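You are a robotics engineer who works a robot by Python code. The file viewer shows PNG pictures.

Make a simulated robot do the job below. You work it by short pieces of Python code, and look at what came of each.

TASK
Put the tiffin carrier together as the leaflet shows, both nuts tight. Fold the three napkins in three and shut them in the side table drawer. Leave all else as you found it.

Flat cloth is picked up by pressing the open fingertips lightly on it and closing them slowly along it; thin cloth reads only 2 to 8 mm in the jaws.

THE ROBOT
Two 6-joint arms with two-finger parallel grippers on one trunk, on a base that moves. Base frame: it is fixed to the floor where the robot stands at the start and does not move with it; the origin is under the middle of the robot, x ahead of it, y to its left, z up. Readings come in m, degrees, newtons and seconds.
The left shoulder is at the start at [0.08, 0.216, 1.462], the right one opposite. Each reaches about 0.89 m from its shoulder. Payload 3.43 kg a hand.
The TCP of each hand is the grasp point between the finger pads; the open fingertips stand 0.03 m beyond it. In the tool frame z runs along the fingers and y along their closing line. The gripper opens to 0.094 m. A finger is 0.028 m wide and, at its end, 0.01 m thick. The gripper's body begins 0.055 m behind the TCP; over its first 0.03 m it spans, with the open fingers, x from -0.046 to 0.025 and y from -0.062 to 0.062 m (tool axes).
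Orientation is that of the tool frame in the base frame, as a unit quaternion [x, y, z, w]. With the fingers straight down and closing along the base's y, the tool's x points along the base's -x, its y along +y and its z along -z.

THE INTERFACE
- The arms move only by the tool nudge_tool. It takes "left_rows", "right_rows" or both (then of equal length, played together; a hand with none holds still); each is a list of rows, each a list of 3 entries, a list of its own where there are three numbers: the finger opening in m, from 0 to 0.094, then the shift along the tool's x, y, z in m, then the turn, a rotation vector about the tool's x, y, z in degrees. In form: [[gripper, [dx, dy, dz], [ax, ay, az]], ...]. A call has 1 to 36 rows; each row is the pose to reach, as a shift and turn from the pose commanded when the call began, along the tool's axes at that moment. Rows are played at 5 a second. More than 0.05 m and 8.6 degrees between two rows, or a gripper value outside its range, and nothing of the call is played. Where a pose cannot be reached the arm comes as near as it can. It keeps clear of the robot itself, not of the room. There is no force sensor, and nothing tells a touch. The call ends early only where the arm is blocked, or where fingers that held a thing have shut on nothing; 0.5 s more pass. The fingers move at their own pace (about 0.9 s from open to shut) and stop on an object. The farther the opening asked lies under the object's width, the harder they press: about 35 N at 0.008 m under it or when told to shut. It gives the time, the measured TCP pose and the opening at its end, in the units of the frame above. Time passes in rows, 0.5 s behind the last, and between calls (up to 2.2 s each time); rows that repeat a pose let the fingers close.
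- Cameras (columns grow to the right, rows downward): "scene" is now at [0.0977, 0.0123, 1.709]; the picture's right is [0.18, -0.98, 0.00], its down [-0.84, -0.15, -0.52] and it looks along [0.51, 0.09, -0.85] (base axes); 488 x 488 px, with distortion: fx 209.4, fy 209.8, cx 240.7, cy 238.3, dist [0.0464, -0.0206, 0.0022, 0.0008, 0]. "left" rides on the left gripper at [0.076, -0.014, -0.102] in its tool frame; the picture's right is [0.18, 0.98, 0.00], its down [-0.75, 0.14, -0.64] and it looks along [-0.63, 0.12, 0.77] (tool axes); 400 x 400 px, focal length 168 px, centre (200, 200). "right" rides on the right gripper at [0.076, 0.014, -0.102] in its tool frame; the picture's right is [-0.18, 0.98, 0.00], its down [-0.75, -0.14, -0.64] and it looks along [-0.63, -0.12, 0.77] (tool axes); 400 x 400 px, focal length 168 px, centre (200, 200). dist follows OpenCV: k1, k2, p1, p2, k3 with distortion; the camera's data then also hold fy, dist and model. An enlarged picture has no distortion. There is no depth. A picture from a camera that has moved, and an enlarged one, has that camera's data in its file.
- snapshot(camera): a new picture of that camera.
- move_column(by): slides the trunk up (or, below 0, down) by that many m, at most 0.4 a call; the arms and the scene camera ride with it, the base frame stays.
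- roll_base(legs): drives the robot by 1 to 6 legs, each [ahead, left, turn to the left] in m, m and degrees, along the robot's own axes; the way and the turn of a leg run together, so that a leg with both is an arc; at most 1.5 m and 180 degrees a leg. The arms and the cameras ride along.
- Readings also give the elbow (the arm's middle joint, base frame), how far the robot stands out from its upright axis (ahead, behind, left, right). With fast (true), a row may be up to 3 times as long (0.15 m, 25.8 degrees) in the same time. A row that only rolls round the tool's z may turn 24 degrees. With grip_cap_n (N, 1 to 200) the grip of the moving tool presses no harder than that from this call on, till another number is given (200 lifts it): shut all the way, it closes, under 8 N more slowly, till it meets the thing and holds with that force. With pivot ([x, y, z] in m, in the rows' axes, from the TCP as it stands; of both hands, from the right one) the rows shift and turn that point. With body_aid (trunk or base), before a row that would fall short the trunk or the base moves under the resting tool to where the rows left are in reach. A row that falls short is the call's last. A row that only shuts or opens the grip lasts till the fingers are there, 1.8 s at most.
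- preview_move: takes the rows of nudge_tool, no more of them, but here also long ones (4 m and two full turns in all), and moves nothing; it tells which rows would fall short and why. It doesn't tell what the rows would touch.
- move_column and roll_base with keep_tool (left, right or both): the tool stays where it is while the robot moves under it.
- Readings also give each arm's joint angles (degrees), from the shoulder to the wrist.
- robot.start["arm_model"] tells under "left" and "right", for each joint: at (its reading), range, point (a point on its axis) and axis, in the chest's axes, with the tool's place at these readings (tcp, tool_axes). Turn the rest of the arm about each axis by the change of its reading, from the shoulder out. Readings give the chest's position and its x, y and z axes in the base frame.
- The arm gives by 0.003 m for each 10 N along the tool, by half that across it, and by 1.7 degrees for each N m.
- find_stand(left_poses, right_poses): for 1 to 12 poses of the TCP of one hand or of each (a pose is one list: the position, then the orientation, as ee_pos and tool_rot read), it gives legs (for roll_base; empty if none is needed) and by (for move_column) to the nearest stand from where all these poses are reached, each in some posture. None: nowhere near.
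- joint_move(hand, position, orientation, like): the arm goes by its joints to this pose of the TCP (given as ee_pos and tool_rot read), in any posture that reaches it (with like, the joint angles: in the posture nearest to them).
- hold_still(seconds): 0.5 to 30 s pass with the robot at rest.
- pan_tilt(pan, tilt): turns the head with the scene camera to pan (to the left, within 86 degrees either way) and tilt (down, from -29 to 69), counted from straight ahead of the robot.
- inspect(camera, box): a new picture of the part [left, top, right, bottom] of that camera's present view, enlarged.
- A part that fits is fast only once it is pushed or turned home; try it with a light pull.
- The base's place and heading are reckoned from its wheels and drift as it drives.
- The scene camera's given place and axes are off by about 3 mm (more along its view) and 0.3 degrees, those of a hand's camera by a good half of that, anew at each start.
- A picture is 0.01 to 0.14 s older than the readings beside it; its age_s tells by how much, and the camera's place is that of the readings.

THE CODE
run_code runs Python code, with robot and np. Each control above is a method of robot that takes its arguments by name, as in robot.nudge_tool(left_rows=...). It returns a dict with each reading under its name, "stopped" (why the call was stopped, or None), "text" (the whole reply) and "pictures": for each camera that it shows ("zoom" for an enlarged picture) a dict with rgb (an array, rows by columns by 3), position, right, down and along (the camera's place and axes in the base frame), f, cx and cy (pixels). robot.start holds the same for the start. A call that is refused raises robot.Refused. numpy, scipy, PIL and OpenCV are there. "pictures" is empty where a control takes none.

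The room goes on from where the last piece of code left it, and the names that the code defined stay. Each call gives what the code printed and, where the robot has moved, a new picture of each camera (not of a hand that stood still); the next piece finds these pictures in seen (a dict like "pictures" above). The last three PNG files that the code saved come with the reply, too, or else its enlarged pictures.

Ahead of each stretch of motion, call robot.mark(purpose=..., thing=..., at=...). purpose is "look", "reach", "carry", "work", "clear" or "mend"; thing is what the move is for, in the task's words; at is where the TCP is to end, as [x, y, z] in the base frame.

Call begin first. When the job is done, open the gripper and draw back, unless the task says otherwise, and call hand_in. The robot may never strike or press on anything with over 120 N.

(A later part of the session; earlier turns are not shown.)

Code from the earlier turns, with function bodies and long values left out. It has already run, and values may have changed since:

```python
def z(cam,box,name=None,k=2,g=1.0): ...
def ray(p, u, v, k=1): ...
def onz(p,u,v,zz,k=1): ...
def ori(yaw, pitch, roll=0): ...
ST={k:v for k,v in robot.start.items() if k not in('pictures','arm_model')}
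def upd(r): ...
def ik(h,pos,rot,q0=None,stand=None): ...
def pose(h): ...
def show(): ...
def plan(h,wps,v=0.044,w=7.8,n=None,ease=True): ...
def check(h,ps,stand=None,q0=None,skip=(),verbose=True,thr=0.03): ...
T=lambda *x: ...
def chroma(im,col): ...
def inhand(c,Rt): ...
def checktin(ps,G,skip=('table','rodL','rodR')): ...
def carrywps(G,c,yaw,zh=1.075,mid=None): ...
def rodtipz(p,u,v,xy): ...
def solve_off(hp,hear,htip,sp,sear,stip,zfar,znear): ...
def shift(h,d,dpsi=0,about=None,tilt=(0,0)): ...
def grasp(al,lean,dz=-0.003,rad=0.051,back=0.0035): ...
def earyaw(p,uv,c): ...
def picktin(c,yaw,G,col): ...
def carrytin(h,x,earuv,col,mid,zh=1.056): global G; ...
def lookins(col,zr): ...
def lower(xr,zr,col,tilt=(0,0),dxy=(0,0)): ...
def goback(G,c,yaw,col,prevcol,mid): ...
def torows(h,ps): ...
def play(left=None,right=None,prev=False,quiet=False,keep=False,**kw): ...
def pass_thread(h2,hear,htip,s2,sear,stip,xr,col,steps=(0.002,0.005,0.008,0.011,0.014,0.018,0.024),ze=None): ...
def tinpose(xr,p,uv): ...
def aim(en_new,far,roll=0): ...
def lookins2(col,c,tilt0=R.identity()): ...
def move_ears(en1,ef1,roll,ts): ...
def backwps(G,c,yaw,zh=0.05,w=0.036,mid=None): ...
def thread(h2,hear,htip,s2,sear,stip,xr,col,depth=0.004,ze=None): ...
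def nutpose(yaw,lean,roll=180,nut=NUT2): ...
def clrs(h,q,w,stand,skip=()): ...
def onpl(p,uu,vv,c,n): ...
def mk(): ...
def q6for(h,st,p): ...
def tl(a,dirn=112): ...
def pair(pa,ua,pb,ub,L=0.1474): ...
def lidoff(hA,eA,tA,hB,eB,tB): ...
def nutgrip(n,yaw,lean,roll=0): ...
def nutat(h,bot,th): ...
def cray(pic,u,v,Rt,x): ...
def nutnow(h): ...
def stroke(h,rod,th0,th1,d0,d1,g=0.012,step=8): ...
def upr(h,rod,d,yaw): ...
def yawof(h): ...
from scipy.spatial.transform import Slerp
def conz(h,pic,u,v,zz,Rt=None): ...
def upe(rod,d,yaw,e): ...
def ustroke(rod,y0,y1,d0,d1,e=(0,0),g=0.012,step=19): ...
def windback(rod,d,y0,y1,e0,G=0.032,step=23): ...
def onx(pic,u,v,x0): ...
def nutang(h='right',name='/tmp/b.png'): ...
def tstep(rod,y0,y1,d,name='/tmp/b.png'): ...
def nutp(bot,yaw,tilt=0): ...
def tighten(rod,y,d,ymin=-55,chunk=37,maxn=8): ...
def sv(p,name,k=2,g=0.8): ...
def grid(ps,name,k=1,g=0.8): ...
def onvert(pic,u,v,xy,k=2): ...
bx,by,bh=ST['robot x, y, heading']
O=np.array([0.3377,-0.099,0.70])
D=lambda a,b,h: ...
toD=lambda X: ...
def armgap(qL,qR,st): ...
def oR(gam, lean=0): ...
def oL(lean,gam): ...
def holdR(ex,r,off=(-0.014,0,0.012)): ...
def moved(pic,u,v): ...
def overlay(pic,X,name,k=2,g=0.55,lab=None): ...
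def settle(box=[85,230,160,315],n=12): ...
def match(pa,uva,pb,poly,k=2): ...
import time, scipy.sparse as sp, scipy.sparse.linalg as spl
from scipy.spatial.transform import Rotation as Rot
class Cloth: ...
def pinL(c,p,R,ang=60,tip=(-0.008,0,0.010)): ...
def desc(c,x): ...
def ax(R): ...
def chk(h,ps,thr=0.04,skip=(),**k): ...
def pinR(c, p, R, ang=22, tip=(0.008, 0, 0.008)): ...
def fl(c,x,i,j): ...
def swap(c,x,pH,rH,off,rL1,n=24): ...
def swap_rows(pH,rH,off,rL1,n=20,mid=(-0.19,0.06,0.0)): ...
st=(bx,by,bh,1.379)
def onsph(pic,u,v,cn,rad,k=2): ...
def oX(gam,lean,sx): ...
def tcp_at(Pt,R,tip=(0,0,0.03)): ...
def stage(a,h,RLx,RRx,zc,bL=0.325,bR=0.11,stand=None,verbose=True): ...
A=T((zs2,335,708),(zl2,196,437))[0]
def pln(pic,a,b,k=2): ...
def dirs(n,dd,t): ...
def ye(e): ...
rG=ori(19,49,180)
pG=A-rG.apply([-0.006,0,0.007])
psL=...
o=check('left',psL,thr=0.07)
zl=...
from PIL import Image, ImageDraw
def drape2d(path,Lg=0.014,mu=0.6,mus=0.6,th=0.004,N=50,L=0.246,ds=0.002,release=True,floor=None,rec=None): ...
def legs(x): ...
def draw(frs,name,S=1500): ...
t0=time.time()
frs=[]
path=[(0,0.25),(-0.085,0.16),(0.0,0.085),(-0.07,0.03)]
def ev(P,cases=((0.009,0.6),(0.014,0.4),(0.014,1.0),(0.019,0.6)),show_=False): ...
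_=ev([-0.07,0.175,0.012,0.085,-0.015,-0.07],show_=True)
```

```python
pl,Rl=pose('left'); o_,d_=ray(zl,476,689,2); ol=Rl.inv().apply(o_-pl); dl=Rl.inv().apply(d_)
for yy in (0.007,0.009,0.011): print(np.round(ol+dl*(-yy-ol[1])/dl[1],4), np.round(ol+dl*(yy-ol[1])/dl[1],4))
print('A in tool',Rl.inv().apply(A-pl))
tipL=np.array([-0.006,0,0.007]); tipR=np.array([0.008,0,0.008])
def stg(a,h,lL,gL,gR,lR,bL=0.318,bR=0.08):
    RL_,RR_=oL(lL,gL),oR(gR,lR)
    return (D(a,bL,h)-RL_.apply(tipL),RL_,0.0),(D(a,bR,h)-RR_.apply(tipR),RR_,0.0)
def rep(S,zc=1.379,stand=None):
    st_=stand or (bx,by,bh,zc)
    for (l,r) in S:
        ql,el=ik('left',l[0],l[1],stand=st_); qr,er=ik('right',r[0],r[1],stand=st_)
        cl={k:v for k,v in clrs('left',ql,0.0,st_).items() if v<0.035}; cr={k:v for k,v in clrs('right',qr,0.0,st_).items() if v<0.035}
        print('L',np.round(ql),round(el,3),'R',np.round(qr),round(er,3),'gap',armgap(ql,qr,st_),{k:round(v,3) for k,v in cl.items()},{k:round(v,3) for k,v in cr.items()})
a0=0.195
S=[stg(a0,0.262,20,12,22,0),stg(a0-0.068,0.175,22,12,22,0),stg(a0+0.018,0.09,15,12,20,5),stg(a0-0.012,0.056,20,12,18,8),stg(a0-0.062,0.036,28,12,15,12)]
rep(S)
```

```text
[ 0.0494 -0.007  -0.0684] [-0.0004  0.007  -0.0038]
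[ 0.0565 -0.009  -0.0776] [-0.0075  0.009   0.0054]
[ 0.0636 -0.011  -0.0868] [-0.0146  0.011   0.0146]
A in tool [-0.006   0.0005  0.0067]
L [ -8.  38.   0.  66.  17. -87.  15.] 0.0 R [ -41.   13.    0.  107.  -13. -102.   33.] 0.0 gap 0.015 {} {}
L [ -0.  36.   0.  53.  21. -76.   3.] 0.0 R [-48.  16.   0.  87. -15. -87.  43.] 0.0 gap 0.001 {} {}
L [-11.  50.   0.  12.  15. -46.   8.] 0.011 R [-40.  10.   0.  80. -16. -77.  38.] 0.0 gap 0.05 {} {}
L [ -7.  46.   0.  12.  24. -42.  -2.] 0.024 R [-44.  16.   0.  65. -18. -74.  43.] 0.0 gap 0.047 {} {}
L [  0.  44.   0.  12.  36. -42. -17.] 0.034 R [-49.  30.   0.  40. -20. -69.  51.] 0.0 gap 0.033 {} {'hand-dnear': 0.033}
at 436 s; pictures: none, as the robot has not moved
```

```python
for zc in (1.379,1.33):
  for bL,bR in ((0.30,0.062),(0.318,0.08)):
    print(zc,bL)
    S=[stg(a0,0.262,35,15,30,-18,bL,bR),stg(a0-0.068,0.175,35,15,30,-18,bL,bR),stg(a0+0.018,0.09,30,18,25,0,bL,bR),stg(a0-0.012,0.056,32,18,20,2,bL,bR),stg(a0-0.062,0.036,32,18,15,5,bL,bR)]
    rep(S,zc)
```

```text
1.379 0.3
L [ -3.  31.   0.  73.  32. -83.  14.] 0.0 R [-38.   1.   0. 118.  -4. -85.  38.] 0.0 gap 0.073 {} {}
L [  4.  30.   0.  59.  35. -74.  -1.] 0.0 R [-46.   4.   0.  99.  -9. -69.  48.] 0.0 gap 0.065 {} {}
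L [ -7.  36.   0.  33.  33. -49.  -2.] 0.0 R [-41.   3.   0.  87. -16. -71.  41.] 0.0 gap 0.062 {} {}
L [ -4.  43.   0.  12.  45. -39. -19.] 0.008 R [-44.  10.   0.  74. -15. -70.  44.] 0.0 gap 0.059 {} {}
L [  1.  41.   0.  12.  46. -40. -25.] 0.017 R [-48.  22.   0.  54. -15. -69.  49.] 0.0 gap 0.041 {} {'hand-dnear': 0.034}
1.379 0.318
L [ -3.  34.   0.  68.  32. -81.  12.] 0.0 R [-36.   3.   0. 116.  -3. -85.  37.] 0.0 gap 0.075 {} {}
L [  4.  34.   0.  52.  36. -72.  -3.] 0.0 R [-45.   6.   0.  96.  -8. -69.  47.] 0.0 gap 0.069 {} {}
L [ -7.  47.   0.  12.  39. -40. -10.] 0.003 R [-40.   6.   0.  85. -15. -70.  39.] 0.0 gap 0.069 {'hand-dfar': 0.033} {}
L [ -4.  44.   0.  12.  44. -38. -18.] 0.019 R [-42.  13.   0.  70. -15. -69.  42.] 0.0 gap 0.051 {} {}
L [  1.  42.   0.  12.  45. -39. -23.] 0.028 R [-47.  25.   0.  49. -15. -67.  48.] 0.0 gap 0.037 {} {}
1.33 0.3
L [ -3.  32.   0.  79.  31. -90.  18.] 0.0 R [-38.   5.   0. 124.  -4. -94.  38.] 0.0 gap 0.065 {} {}
L [  4.  30.   0.  69.  34. -82.   4.] 0.0 R [-46.   6.   0. 106.  -8. -78.  47.] 0.0 gap 0.054 {} {}
L [ -7.  31.   0.  52.  28. -61.   7.] 0.0 R [-41.   3.   0.  96. -15. -80.  38.] 0.0 gap 0.051 {} {}
L [ -3.  33.   0.  42.  34. -55.  -3.] 0.0 R [-44.   9.   0.  84. -15. -79.  41.] 0.0 gap 0.035 {} {}
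L [  2.  35.   0.  34.  38. -54. -12.] 0.0 R [-48.  19.   0.  67. -14. -79.  46.] 0.0 gap 0.008 {'hand-dfront': 0.034} {'hand-dnear': 0.034}
1.33 0.318
L [ -3.  36.   0.  74.  31. -88.  16.] 0.0 R [-36.   7.   0. 121.  -3. -94.  37.] 0.0 gap 0.066 {} {}
L [  4.  33.   0.  63.  34. -80.   3.] 0.0 R [-45.   8.   0. 103.  -7. -77.  45.] 0.0 gap 0.057 {} {}
L [ -7.  36.   0.  44.  29. -58.   4.] 0.0 R [-40.   5.   0.  94. -15. -79.  37.] 0.0 gap 0.051 {'hand-dfar': 0.031} {}
L [ -3.  39.   0.  30.  37. -51.  -7.] 0.0 R [-42.  11.   0.  81. -14. -78.  40.] 0.0 gap 0.04 {'hand-dfar': 0.031} {}
L [  2.  46.   0.  12.  44. -46. -21.] 0.001 R [-47.  22.   0.  64. -14. -78.  45.] 0.0 gap 0.029 {'hand-dfront': 0.034, 'hand-dfar': 0.028} {}
at 436 s; pictures: none, as the robot has not moved
```

```python
def stages(a0,bL=0.305,bR=0.067):
    return [stg(a0,0.262,22,12,22,-5,bL,bR),stg(a0-0.068,0.175,22,12,22,-5,bL,bR),stg(a0+0.018,0.09,15,12,20,3,bL,bR),stg(a0-0.062,0.036,22,12,15,8,bL,bR)]
def score(st_,a0s=(0.195,0.10)):
    g=9;e=0;el=999;wp=0;q1=0;q2=999
    for a in a0s:
        for (l,r) in stages(a):
            ql,e1=ik('left',l[0],l[1],stand=st_); qr,e2=ik('right',r[0],r[1],stand=st_)
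            g=min(g,armgap(ql,qr,st_)); e=max(e,e1,e2); el=min(el,ql[3],qr[3]); wp=max(wp,abs(ql[5]),abs(qr[5])); q1=min(q1,qr[0],-ql[0]); q2=min(q2,qr[1],ql[1])
    return g,round(e,3),round(el),round(wp),round(q1),round(q2)
t0=time.time()
for (x_,y_,h_) in [(0.60,-0.455,75),(0.52,-0.445,80),(0.45,-0.44,93),(0.45,-0.43,75),(0.45,-0.43,62),(0.36,-0.42,75),(0.36,-0.42,60),(0.28,-0.40,60),(0.28,-0.40,48),(0.2,-0.36,45)]:
    for zc in (1.379,1.33):
        print((x_,y_,h_,zc),score((x_,y_,h_,zc)))
print(time.time()-t0)
```

```text
(0.6, -0.455, 75, 1.379) (-0.044, 0.047, 12, 101, -68, 18)
(0.6, -0.455, 75, 1.33) (-0.049, 0.024, 12, 108, -68, 17)
(0.52, -0.445, 80, 1.379) (-0.009, 0.0, 29, 100, -61, 5)
(0.52, -0.445, 80, 1.33) (-0.037, 0.0, 51, 108, -61, 5)
(0.45, -0.44, 93, 1.379) (0.04, 0.024, 12, 102, -46, -9)
(0.45, -0.44, 93, 1.33) (0.007, 0.0, 12, 112, -46, -9)
(0.45, -0.43, 75, 1.379) (-0.002, 0.0, 48, 100, -60, 1)
(0.45, -0.43, 75, 1.33) (-0.015, 0.0, 63, 109, -60, 1)
(0.45, -0.43, 62, 1.379) (-0.023, 0.0, 36, 101, -69, 9)
(0.45, -0.43, 62, 1.33) (-0.034, 0.0, 54, 109, -69, 9)
(0.36, -0.42, 75, 1.379) (0.036, 0.0, 35, 101, -52, -4)
(0.36, -0.42, 75, 1.33) (0.029, 0.0, 52, 111, -52, -4)
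(0.36, -0.42, 60, 1.379) (0.016, 0.0, 59, 100, -62, 5)
(0.36, -0.42, 60, 1.33) (0.013, 0.0, 72, 108, -62, 5)
(0.28, -0.4, 60, 1.379) (0.059, 0.0, 50, 102, -54, 0)
(0.28, -0.4, 60, 1.33) (0.057, 0.0, 62, 111, -54, 0)
(0.28, -0.4, 48, 1.379) (0.042, 0.0, 64, 100, -62, 1)
(0.28, -0.4, 48, 1.33) (0.041, 0.0, 76, 108, -62, 1)
(0.2, -0.36, 45, 1.379) (0.069, 0.0, 61, 102, -55, -2)
(0.2, -0.36, 45, 1.33) (0.069, 0.0, 72, 111, -55, -2)
3.8979060649871826
at 436 s; pictures: none, as the robot has not moved
```

```python
pl,Rl=pose('left'); pr,Rr=pose('right')
pl1=pl+Rl.apply([0,0.006,0])
def spread(pl1,Rl,pr,Rr,L1,R1,rollR=180,n=28,bow=(-0.03,0,0.015)):
    (pL1,RL1,_),(pR1,RR1,_)=L1,R1
    sL=Slerp([0,1],Rot.concatenate([Rl,RL1])); sR=Slerp([0,1],Rot.concatenate([Rr,RR1*Rot.from_euler('z',-rollR,degrees=True)]))
    cL0,cL1=pl1+Rl.apply(tipL),pL1+RL1.apply(tipL); cR0,cR1=pr+Rr.apply(tipR),pR1+RR1.apply(tipR)
    a,b=[],[]; info=[]
    for s in np.linspace(0,1,n+1)[1:]:
        t=0.75*s+0.25*(3*s*s-2*s**3); RL_=sL(t); RR_=sR(t)*Rot.from_euler('z',rollR*t,degrees=True)
        cL=cL0+(cL1-cL0)*t+4*t*(1-t)*np.array(bow); cR=cR0+(cR1-cR0)*t+4*t*(1-t)*np.array([0,0,0.01])
        d=cL-cR; u=d/np.linalg.norm(d)
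        info.append((np.linalg.norm(d),np.degrees(np.arccos(-u@RL_.apply([0.985,0,-0.17]))),np.degrees(np.arccos(u@RR_.apply([-0.927,0,0.375])))))
        a.append((cL-RL_.apply(tipL),RL_,0.0)); b.append((cR-RR_.apply(tipR),RR_,0.0))
    print(np.round(np.array(info)[::3],3).T); print('max turn',max(np.degrees((x[1].inv()*y[1]).magnitude()) for q in (a,b) for x,y in zip(q,q[1:])))
    return a,b
L1,R1=stg(a0-0.01,0.295,33,14,28,-16,0.293,0.068)
psL,psR=spread(pl1,Rl,pr,Rr,L1,R1)
psL=[(pl1,Rl,0.0)]+psL; psR=[(pr,Rr,0.0)]+psR
oL_=check('left',psL,thr=0.05); oR_=check('right',psR,thr=0.05)
print([armgap(a,b,st) for a,b in zip(oL_[0],oR_[0])][::2])
```

```text
[[ 0.231  0.213  0.195  0.18   0.171  0.17   0.176  0.189  0.206  0.225]
 [ 4.866  4.924  5.607  5.749  5.022  4.192  4.172  4.416  4.389  4.55 ]
 [62.904 69.727 74.141 74.052 68.221 57.209 43.157 28.481 15.066  5.988]]
max turn 7.029558395217383
left 29 rows, ik err 0.0 q end [ -3.  31.   0.  80.  30. -90.  16.] min [  -3.   10.    0.   80.   30. -103.   16.] max [ 18.  31.   0.  93.  50. -90.  99.] step 3.0
   near: {}
right 29 rows, ik err 0.0 q end [-39.   7.   0. 119.  -4. -94.  38.] min [ -39.    7.    0.  105.   -4. -106. -138.] max [-19.  30.   0. 119.  44. -94.  38.] step 7.0
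   near: {}
[0.103, 0.091, 0.08, 0.069, 0.06, 0.054, 0.052, 0.054, 0.058, 0.065, 0.065, 0.066, 0.067, 0.064, 0.058]
at 436 s; pictures: none, as the robot has not moved
```

```python
robot.mark(purpose='reach',thing='corner of the pink napkin',at=[float(v) for v in pl])
r=play(left=[(pl,Rl,0.0)]); w=ST['left_gripper_width']; print('width',w)
if w>0.0008:
    psL,psR=spread(pl,Rl,pr,Rr,L1,R1)
    robot.mark(purpose='work',thing='pink napkin: spread it between the hands',at=[float(v) for v in L1[0]])
    r=play(left=psL,right=psR); show()
```

```text
left 1 rows; off mm [-0.6 -0.4  0.1] deg [0.1  0.02 0.05] w 0.0059
width 0.0059
[[ 0.232  0.214  0.196  0.182  0.173  0.172  0.178  0.19   0.207  0.225]
 [ 5.352  4.642  4.9    5.033  4.546  4.027  4.145  4.388  4.368  4.55 ]
 [64.2   70.809 74.897 74.433 68.301 57.148 43.078 28.428 15.045  5.988]]
max turn 7.029558395217383
left 28 rows; off mm [ 0.8  0.1 -0.4] deg [0.1  0.33 0.07] w 0.0055
right 28 rows; off mm [ 0.2  0.2 -1. ] deg [0.45 0.07 0.59] w 0.0016
left [0.4878 0.205  0.9991] z [ 0.493  0.301 -0.816] y [-0.836 -0.094 -0.54 ] w 0.0055 q [-3.1, 31.1, 0.0, 79.8, 29.5, -90.3, 16.5] elb [0.385, -0.167, 1.088]
right [ 0.5168 -0.0071  1.0044] z [-0.3    0.443 -0.845] y [-0.954 -0.119  0.276] w 0.0016 q [-38.8, 6.3, 0.0, 119.3, -4.1, -93.5, 37.2] elb [0.764, -0.307, 1.023]
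base [0.6034, -0.4556, 92.9] chest [0.6033, -0.4547, 1.3793] out [0.69, 0.36, 0.37, 0.33] t 442.6
at 443 s; pictures: scene, right, left
```

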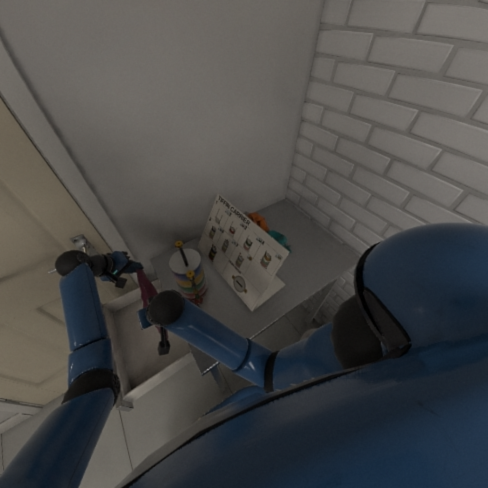

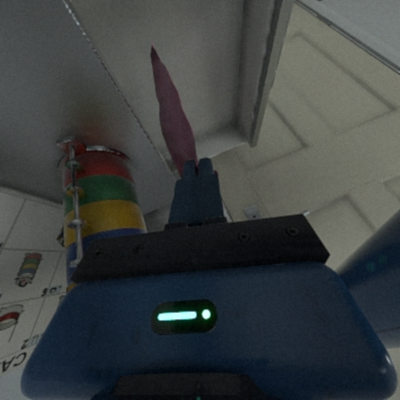

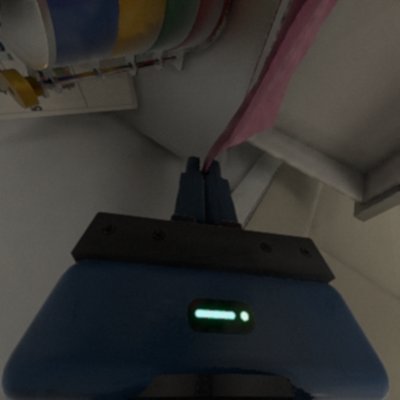

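```python
zl=z('left',[170,0,360,190],'zl.png',k=2,g=0.55)
zr=z('right',[100,30,250,180],'zr.png',k=2,g=0.55)
zs=z('scene',[105,245,205,345],'zs.png',k=2,g=0.55)
```

```text
at 444 s; pictures: zl.png, zr.png, zs.png
```

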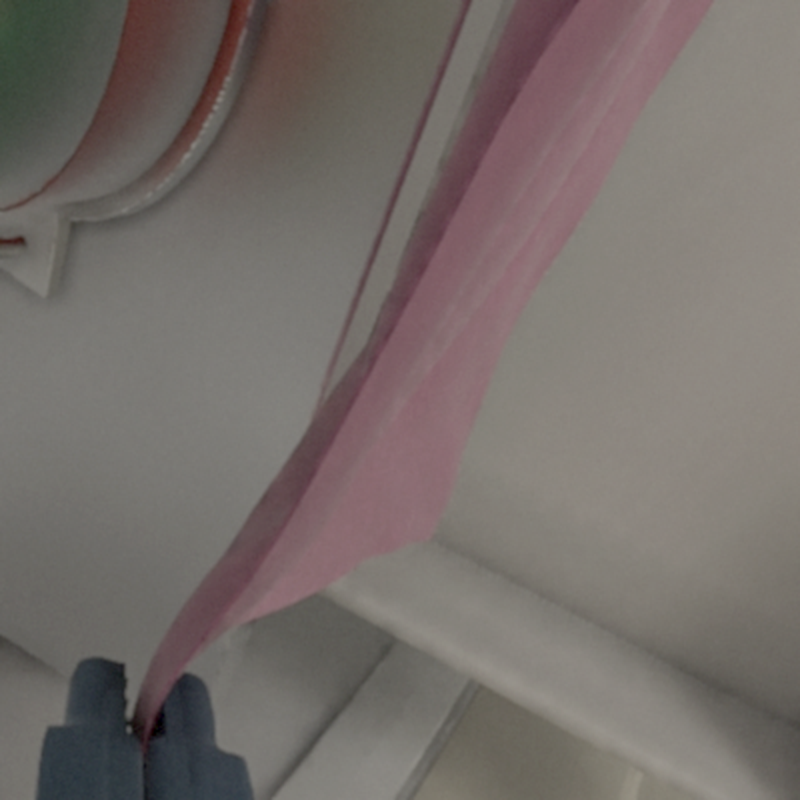

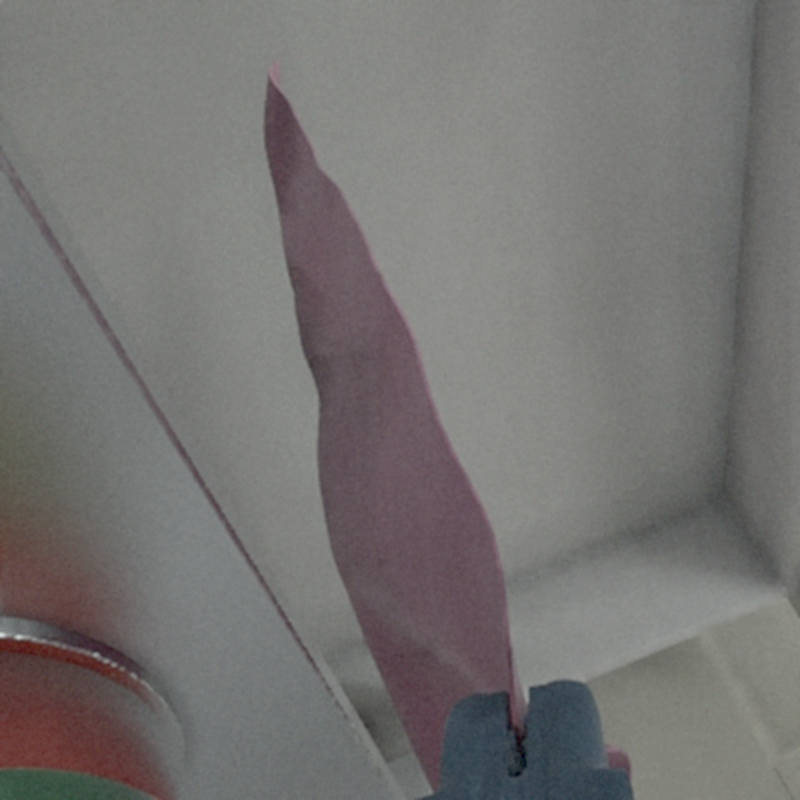

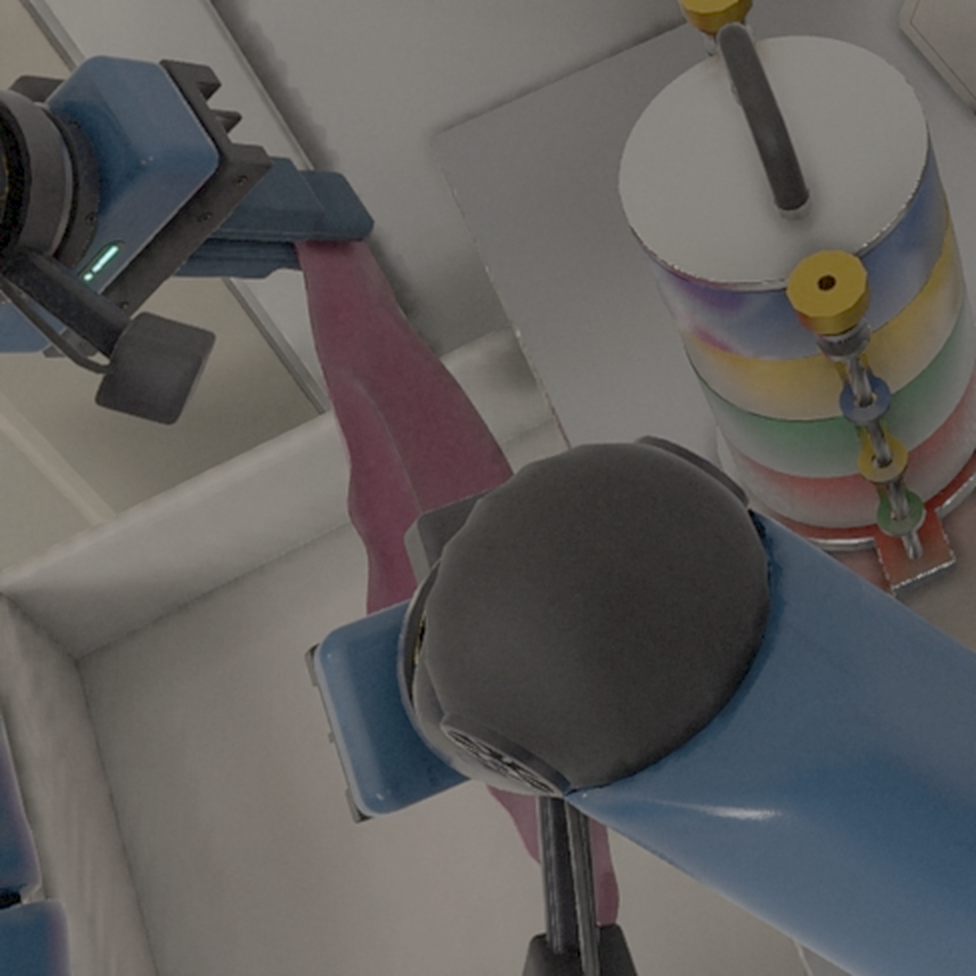

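```python
pl,Rl=pose('left'); pr,Rr=pose('right'); cL=pl+Rl.apply(tipL); cR=pr+Rr.apply(tipR)
print('corners',toD(cL),toD(cR))
for rad in (0.235,0.245):
    print('near bottom',toD(onsph(zr,273,68,cR,rad)[1]),'far bottom',toD(onsph(zl,435,540,cL,rad)[1]))
print('near bottom tri',toD(T((zr,273,68),(zs,612,925))[0]),T((zr,273,68),(zs,612,925))[1])
bL_,bR_=0.296,0.064
def drape_rows(a0,hf,bL_,bR_,cur=None,v=0.014):
    K=[(a0,0.256,33,14,28,-14),(a0-0.068,0.175,35,15,30,-16),(a0+0.018,0.09,30,18,25,0),(a0-0.012,0.056,33,18,21,0),(a0-0.060,0.037,35,18,17,0)]
    return [stg(a,h+hf,lL,gL,gR,lR,bL_,bR_) for a,h,lL,gL,gR,lR in K]
S=drape_rows(0.195,0,bL_,bR_)
rep(S,1.349)
```

```text
corners [0.1858 0.293  0.2946] [0.1852 0.0682 0.294 ]
near bottom [0.171  0.0822 0.0598] far bottom [0.1829 0.3264 0.062 ]
near bottom [0.1703 0.0863 0.0501] far bottom [0.1839 0.3306 0.0525]
near bottom tri [ 0.1635  0.1307 -0.0501] [0.0023693619312586873, 0.0023693619312586236]
L [ -4.  32.   0.  77.  30. -88.  16.] 0.0 R [-39.   5.   0. 119.  -5. -94.  37.] 0.0 gap 0.061 {} {}
L [  4.  29.   0.  66.  34. -80.   3.] 0.0 R [-47.   6.   0. 102. -10. -76.  47.] 0.0 gap 0.055 {} {}
L [ -7.  31.   0.  48.  29. -57.   5.] 0.0 R [-41.   3.   0.  93. -15. -76.  39.] 0.0 gap 0.051 {} {}
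L [ -3.  35.   0.  34.  38. -51.  -8.] 0.0 R [-43.   8.   0.  81. -14. -74.  42.] 0.0 gap 0.048 {} {}
L [  3.  42.   0.  16.  48. -47. -24.] 0.0 R [-47.  16.   0.  68. -12. -72.  46.] 0.0 gap 0.049 {'hand-dfront': 0.029} {}
at 444 s; pictures: none, as the robot has not moved
```

```python
robot.mark(purpose='work',thing='pink napkin: fold in three, first layer',at=[float(v) for v in S[1][0][0]])
upd(robot.move_column(by=-0.03)); print(ST['chest position'])
def seg(Sl,steps):
    a,b=[],[]; prev=((*pose('left'),0),(*pose('right'),0))
    for nxt,n in zip(Sl,steps):
        for k in range(1,n+1):
            t=k/n
            for out,p0,p1,tip in ((a,prev[0],nxt[0],tipL),(b,prev[1],nxt[1],tipR)):
                R=Slerp([0,1],Rot.concatenate([p0[1],p1[1]]))(t); c0,c1=p0[0]+p0[1].apply(tip),p1[0]+p1[1].apply(tip)
                out.append((c0+(c1-c0)*t-R.apply(tip),R,0.0))
        prev=nxt
    return a,b
psL,psR=seg([S[0],S[1]],[3,9])
r=play(left=psL,right=psR); show()
sv(robot.snapshot(camera='right')['pictures']['right'],'r.png',2,0.55); sv(robot.snapshot(camera='left')['pictures']['left'],'l.png',2,0.55)
```

```text
[0.6035, -0.4551, 1.3497]
left 12 rows; off mm [-0.3 -0.8 -1.3] deg [-0.34  0.05  0.15] w 0.0055
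right 12 rows; off mm [-0.6 -0.1 -0.6] deg [-0.15  0.2  -0.15] w 0.0016
left [0.4286 0.2006 0.878 ] z [ 0.52   0.316 -0.794] y [-0.814 -0.097 -0.572] w 0.0055 q [4.0, 28.5, 0.0, 66.7, 34.3, -79.7, 3.0] elb [0.36, -0.182, 1.049]
right [ 0.4589 -0.0182  0.8849] z [-0.295  0.469 -0.833] y [-0.955 -0.104  0.279] w 0.0016 q [-47.0, 5.8, 0.0, 102.2, -10.1, -75.9, 47.7] elb [0.759, -0.317, 0.993]
base [0.6034, -0.4555, 92.9] chest [0.6033, -0.4545, 1.3497] out [0.69, 0.36, 0.37, 0.33] t 447.6
at 448 s; pictures: scene, right, left, r.png, l.png
```

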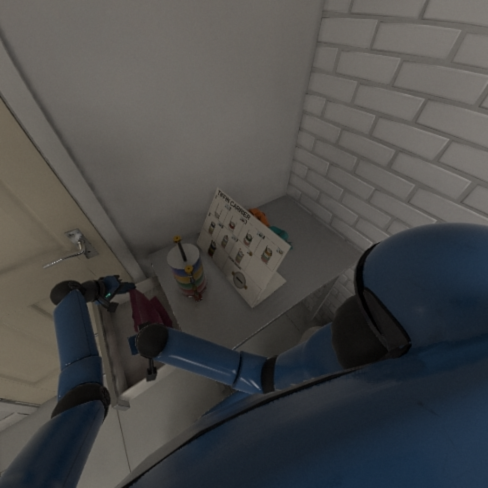

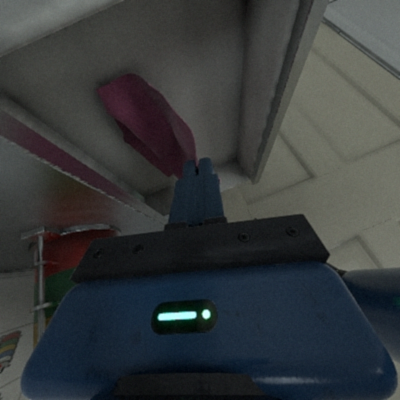

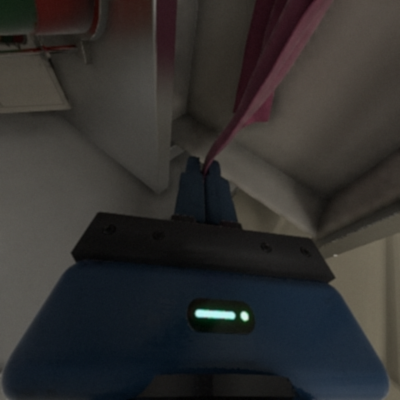

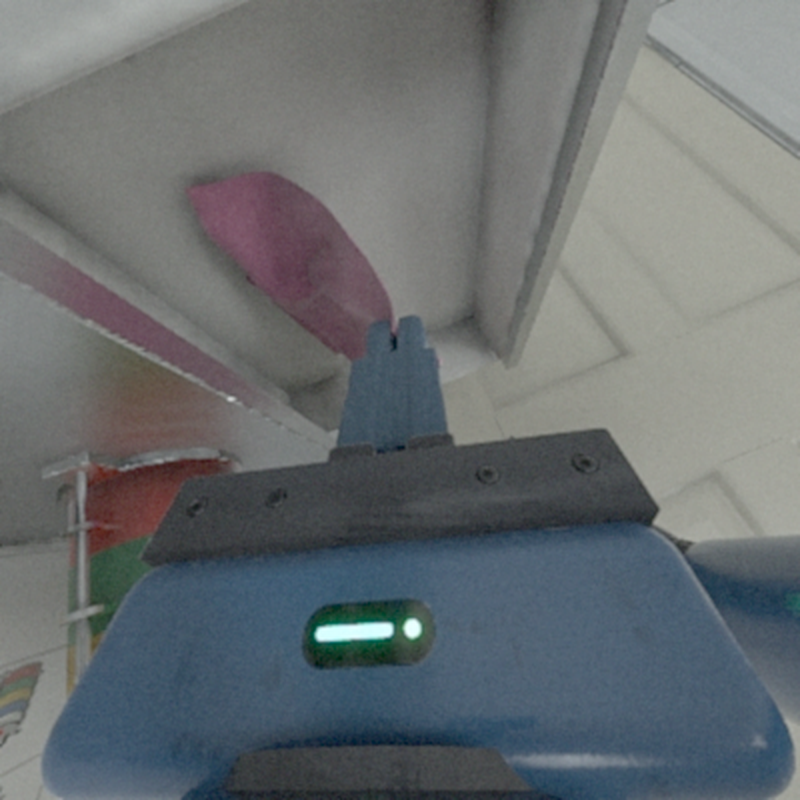

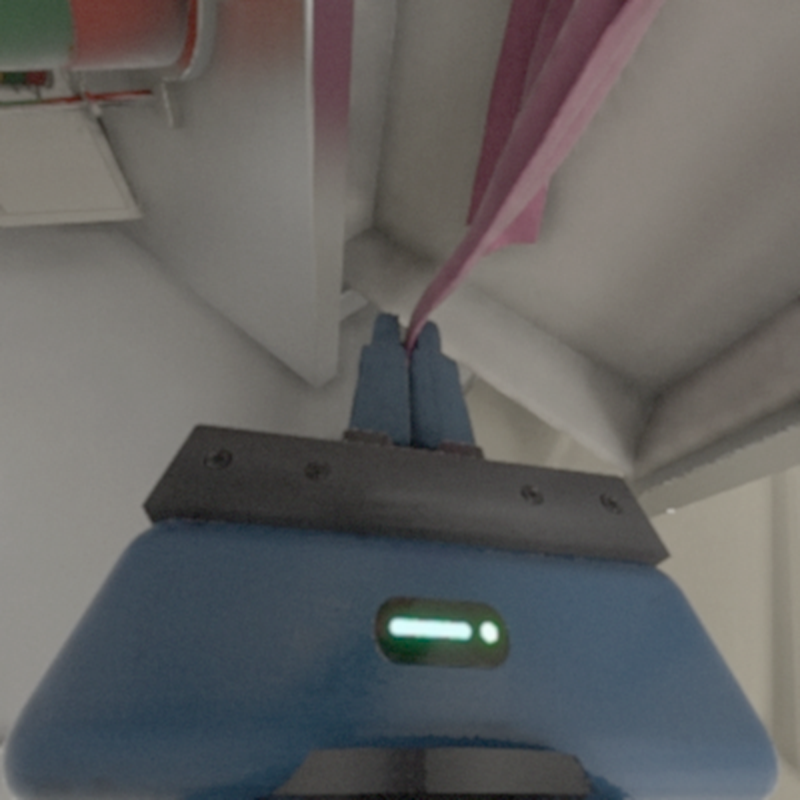

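```python
zr=z('right',[80,70,210,200],'zr.png',k=2,g=0.5)
zl=z('left',[200,10,340,150],'zl.png',k=2,g=0.5)
zs=z('scene',[115,280,195,360],'zs.png',k=2,g=0.5)
R_=robot.snapshot(camera='right')['pictures']['right']; L_=robot.snapshot(camera='left')['pictures']['left']
for nm,pic,uv in (('R corner',R_,(188,189)),('R bend',R_,(268,172)),('L corner',L_,(467,224)),('L bend',L_,(538,241)),('back far corner',L_,(375,230)),('front far corner',L_,(650,395)),('front far R',R_,(475,315))):
    print(nm,np.round(toD(onz(pic,*uv,0.703,2)),3))
```

```text
R corner [0.203 0.078 0.003]
R bend [0.155 0.087 0.003]
L corner [0.189 0.309 0.003]
L bend [0.135 0.296 0.003]
back far corner [0.274 0.354 0.003]
front far corner [0.007 0.352 0.003]
front far R [0.001 0.356 0.003]
at 448 s; pictures: zr.png, zl.png, zs.png
```

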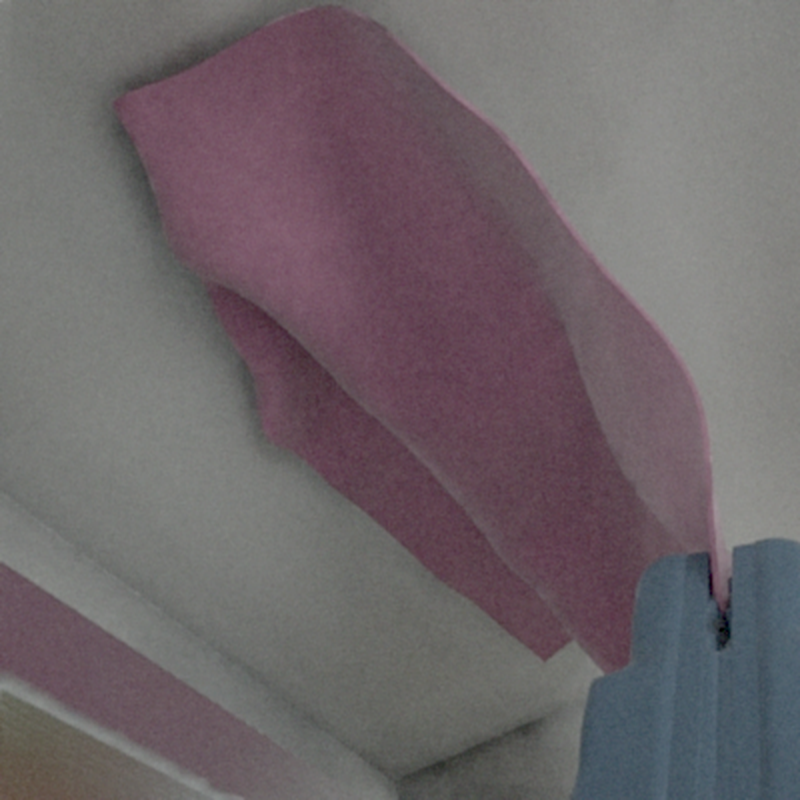

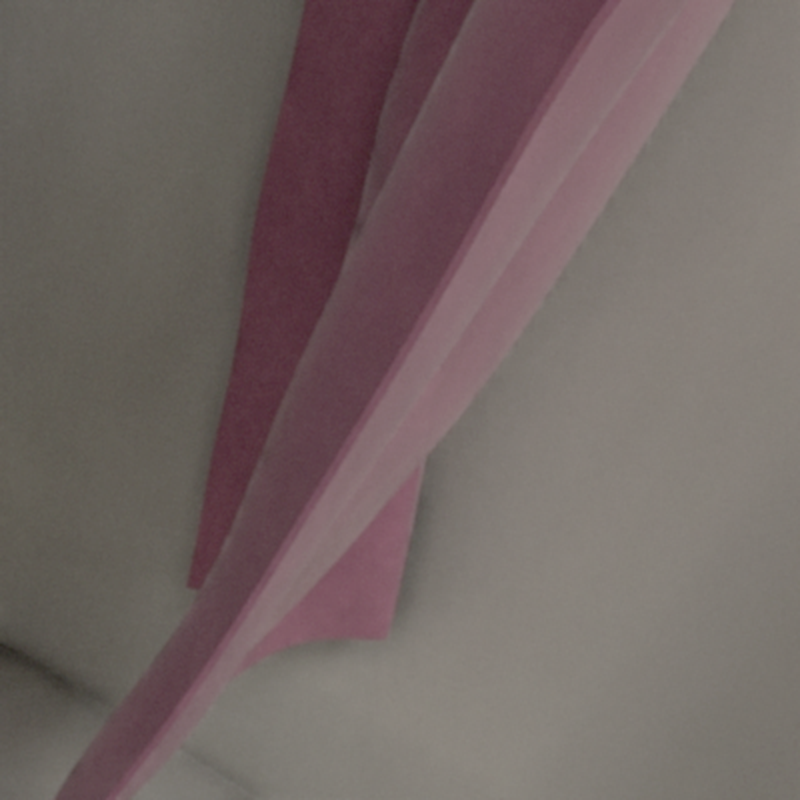

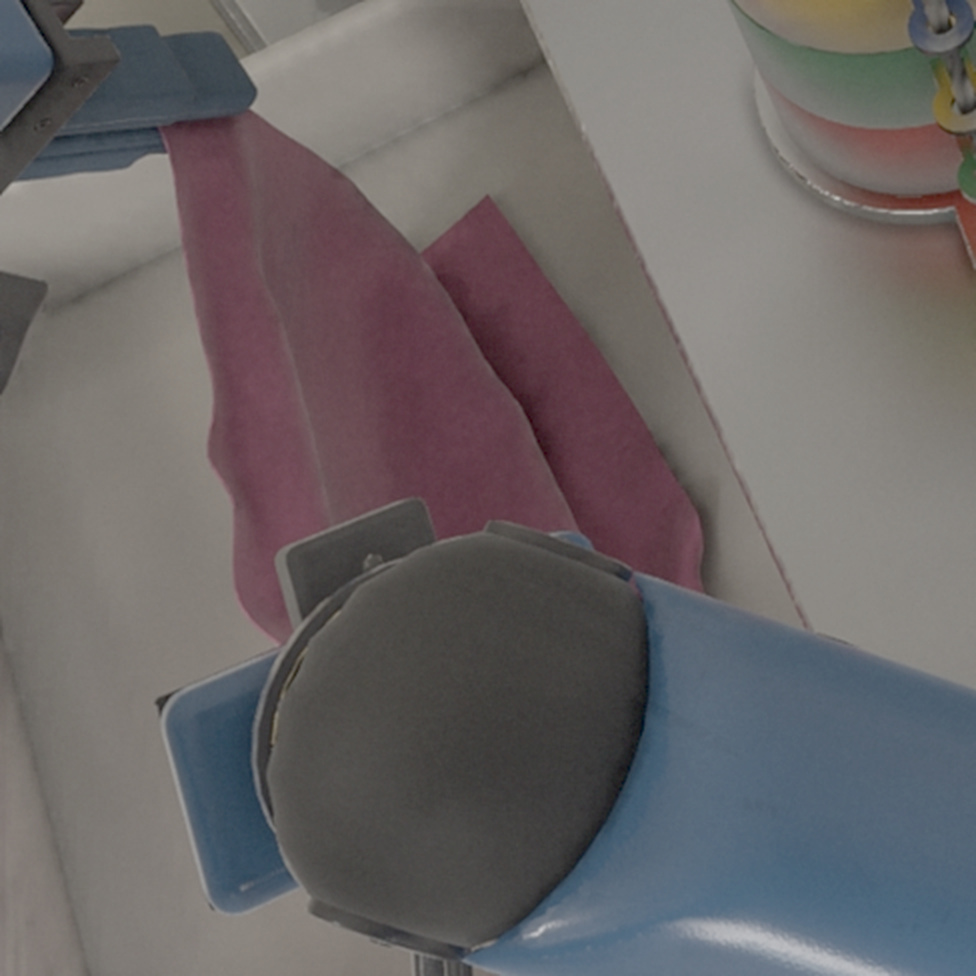

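```python
Vv=D(0,1,0)-D(0,0,0)
def onb(pic,u,v,b,k=2):
    o,d=ray(pic,u,v,k); t=(b-(o-O)@Vv)/(d@Vv); return toD(o+d*t)
for b in (0.07,0.078):
    print(b,[tuple(np.round(onb(zr,u,v,b)[[0,2]],3).tolist()) for u,v in [(712,480),(690,390),(600,270),(500,135),(385,28),(325,5),(220,55),(115,103)]])
for b in (0.30,0.309):
    print(b,[tuple(np.round(onb(zl,u,v,b)[[0,2]],3).tolist()) for u,v in [(120,800),(240,675),(300,645),(340,637),(388,638),(188,587)]])
print([tuple(np.round(toD(onz(zs,u,v,0.703,2))[:2],3).tolist()) for u,v in [(490,195),(422,255),(600,345),(700,515),(700,590)]])
print([tuple(np.round(toD(onz(zr,u,v,0.703,2))[:2],3).tolist()) for u,v in [(115,103),(175,255),(270,440),(400,545),(545,660)]])
```

```text
0.07 [(0.12, 0.143), (0.117, 0.127), (0.121, 0.098), (0.127, 0.06), (0.138, 0.021), (0.147, 0.007), (0.17, 0.007), (0.192, 0.008)]
0.078 [(0.119, 0.137), (0.116, 0.12), (0.121, 0.089), (0.127, 0.048), (0.139, 0.006), (0.149, -0.009), (0.172, -0.008), (0.196, -0.008)]
0.3 [(0.147, 0.107), (0.153, 0.047), (0.15, 0.022), (0.145, 0.009), (0.136, -0.002), (0.181, 0.024)]
0.309 [(0.151, 0.095), (0.158, 0.031), (0.154, 0.004), (0.149, -0.01), (0.14, -0.023), (0.188, 0.006)]
[(0.193, 0.314), (0.164, 0.304), (0.207, 0.234), (0.215, 0.155), (0.205, 0.131)]
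[(0.193, 0.072), (0.203, 0.103), (0.215, 0.158), (0.206, 0.216), (0.19, 0.311)]
at 448 s; pictures: none, as the robot has not moved
```

```python
S1b=stg(0.106,0.166,35,15,30,-18,bL_,bR_)
rep([S1b],1.349)
psL,psR=seg([S1b,S[2]],[3,11])
robot.mark(purpose='work',thing='pink napkin: fold in three, second layer',at=[float(v) for v in S[2][0][0]])
r=play(left=psL,right=psR); show()
R_=robot.snapshot(camera='right')['pictures']['right']; L_=robot.snapshot(camera='left')['pictures']['left']
sv(R_,'r.png',2,0.5); sv(L_,'l.png',2,0.5); zs=z('scene',[115,280,205,370],'zs.png',k=2,g=0.5)
```

```text
L [  6.  29.   0.  65.  35. -79.  -0.] 0.0 R [-48.   7.   0.  99. -10. -73.  50.] 0.0 gap 0.053 {} {}
left 14 rows; off mm [0.6 0.1 0.7] deg [ 0.26 -0.24 -0.44] w 0.0055
right 14 rows; off mm [-0.2 -0.1  1.2] deg [ 0.02  0.11 -0.15] w 0.0016
left [0.5156 0.2108 0.7949] z [ 0.444  0.361 -0.82 ] y [-0.859 -0.088 -0.504] w 0.0055 q [-7.2, 31.1, 0.0, 48.2, 29.6, -57.4, 3.9] elb [0.401, -0.167, 1.059]
right [ 0.5416 -0.008   0.8018] z [-0.048  0.42  -0.906] y [-0.994 -0.109  0.002] w 0.0016 q [-41.4, 3.3, 0.0, 93.0, -15.4, -76.5, 39.1] elb [0.775, -0.323, 0.99]
base [0.6034, -0.4555, 92.9] chest [0.6033, -0.4547, 1.3497] out [0.69, 0.36, 0.37, 0.33] t 452.3
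at 452 s; pictures: scene, right, left, r.png, l.png, zs.png
```

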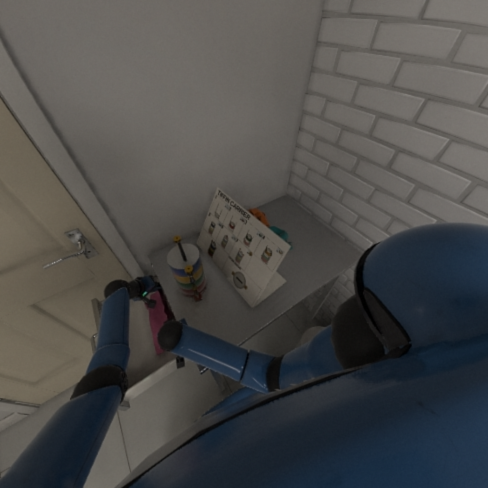

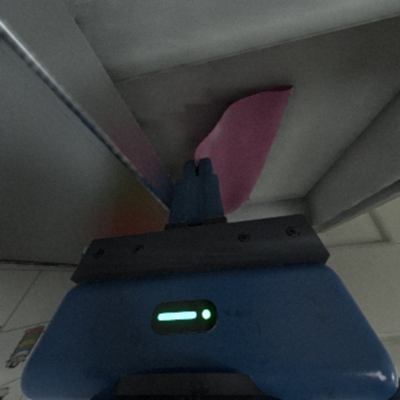

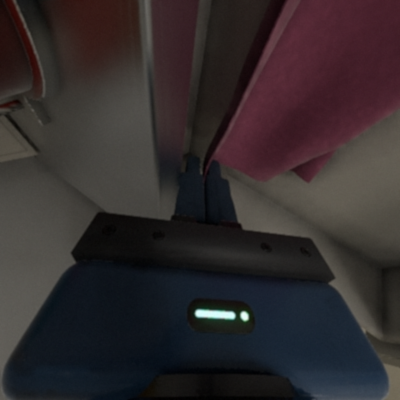

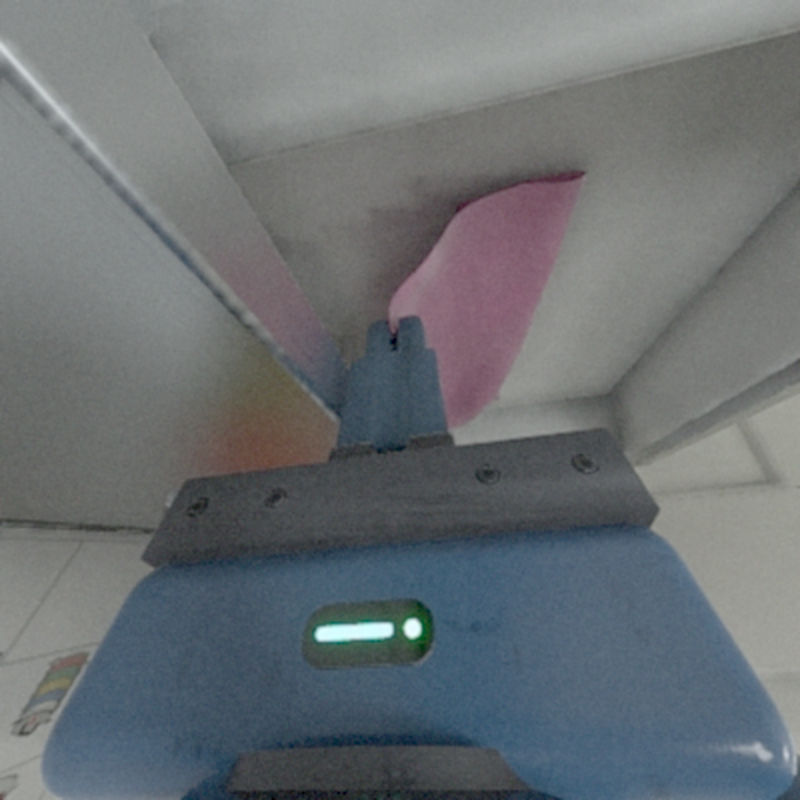

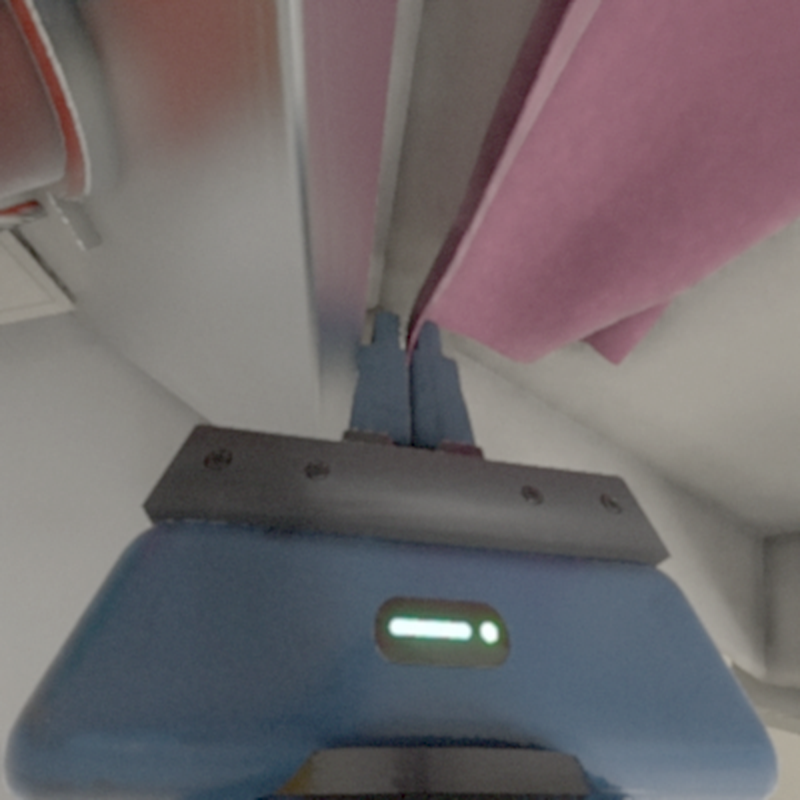

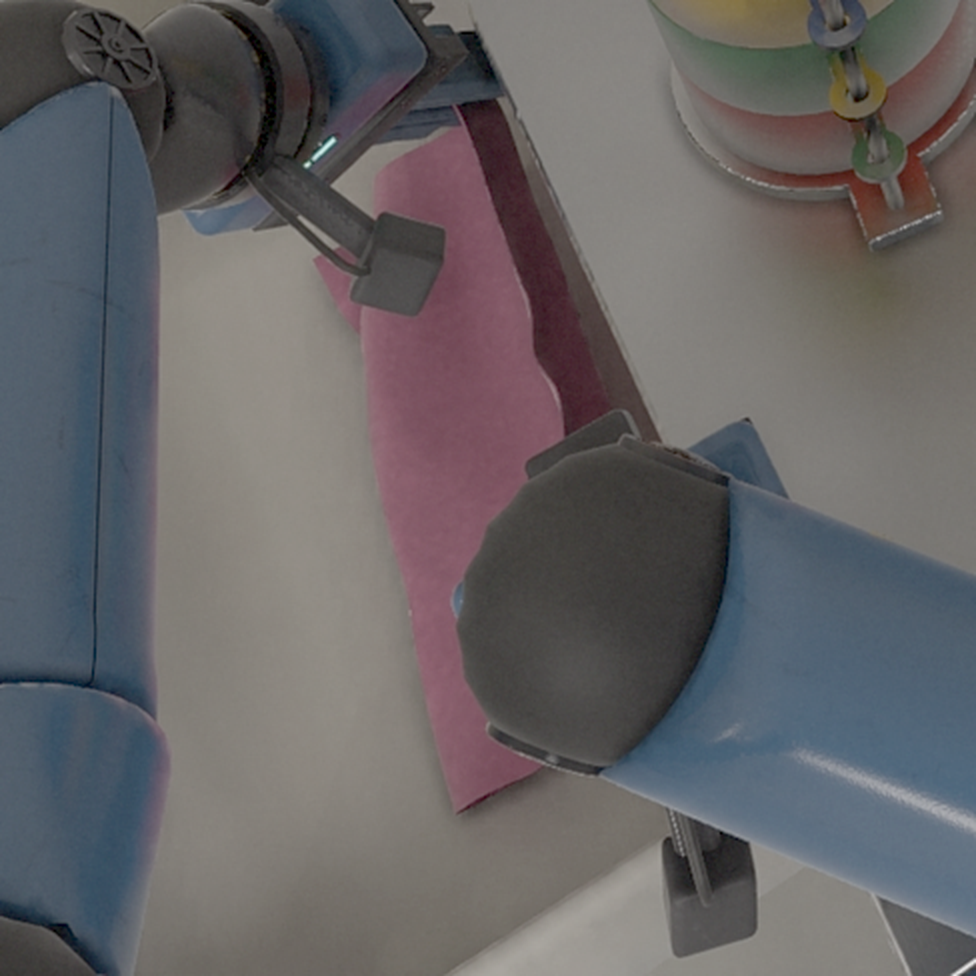

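```python
for nm,pic,uv,zz in (('R fold',R_,(583,173),0.705),('R bottom corner',R_,(458,210),0.703),('L point',L_,(618,363),0.704),('L pt2',L_,(670,300),0.705),('L pt3',L_,(585,340),0.705),('L edge',L_,(800,215),0.708),('L far',L_,(530,362),0.72),('s point',zs,(315,260),0.704),('s near',zs,(458,812),0.705),('s mid',zs,(400,560),0.706),('s mid2',zs,(362,335),0.708)):
    print(nm,np.round(toD(onz(pic,*uv,zz,2)),3))
print(toD(T((L_,618,363),(zs,315,260))[0]),toD(T((L_,530,362),(zs,378,172))[0]))
zl=z('left',[195,90,365,260],'zl.png',k=2,g=0.5); zr=z('right',[180,70,320,210],'zr.png',k=2,g=0.5)
```

```text
R fold [0.12  0.068 0.005]
R bottom corner [0.178 0.075 0.003]
L point [0.135 0.299 0.004]
L pt2 [0.14  0.26  0.005]
L pt3 [0.154 0.296 0.005]
L edge [0.133 0.22  0.008]
L far [0.171 0.313 0.02 ]
s point [0.139 0.303 0.004]
s near [0.12  0.068 0.005]
s mid [0.13  0.164 0.006]
s mid2 [0.146 0.258 0.008]
[0.1414 0.2868 0.0249] [ 0.1702  0.3342 -0.0044]
at 452 s; pictures: zl.png, zr.png
```

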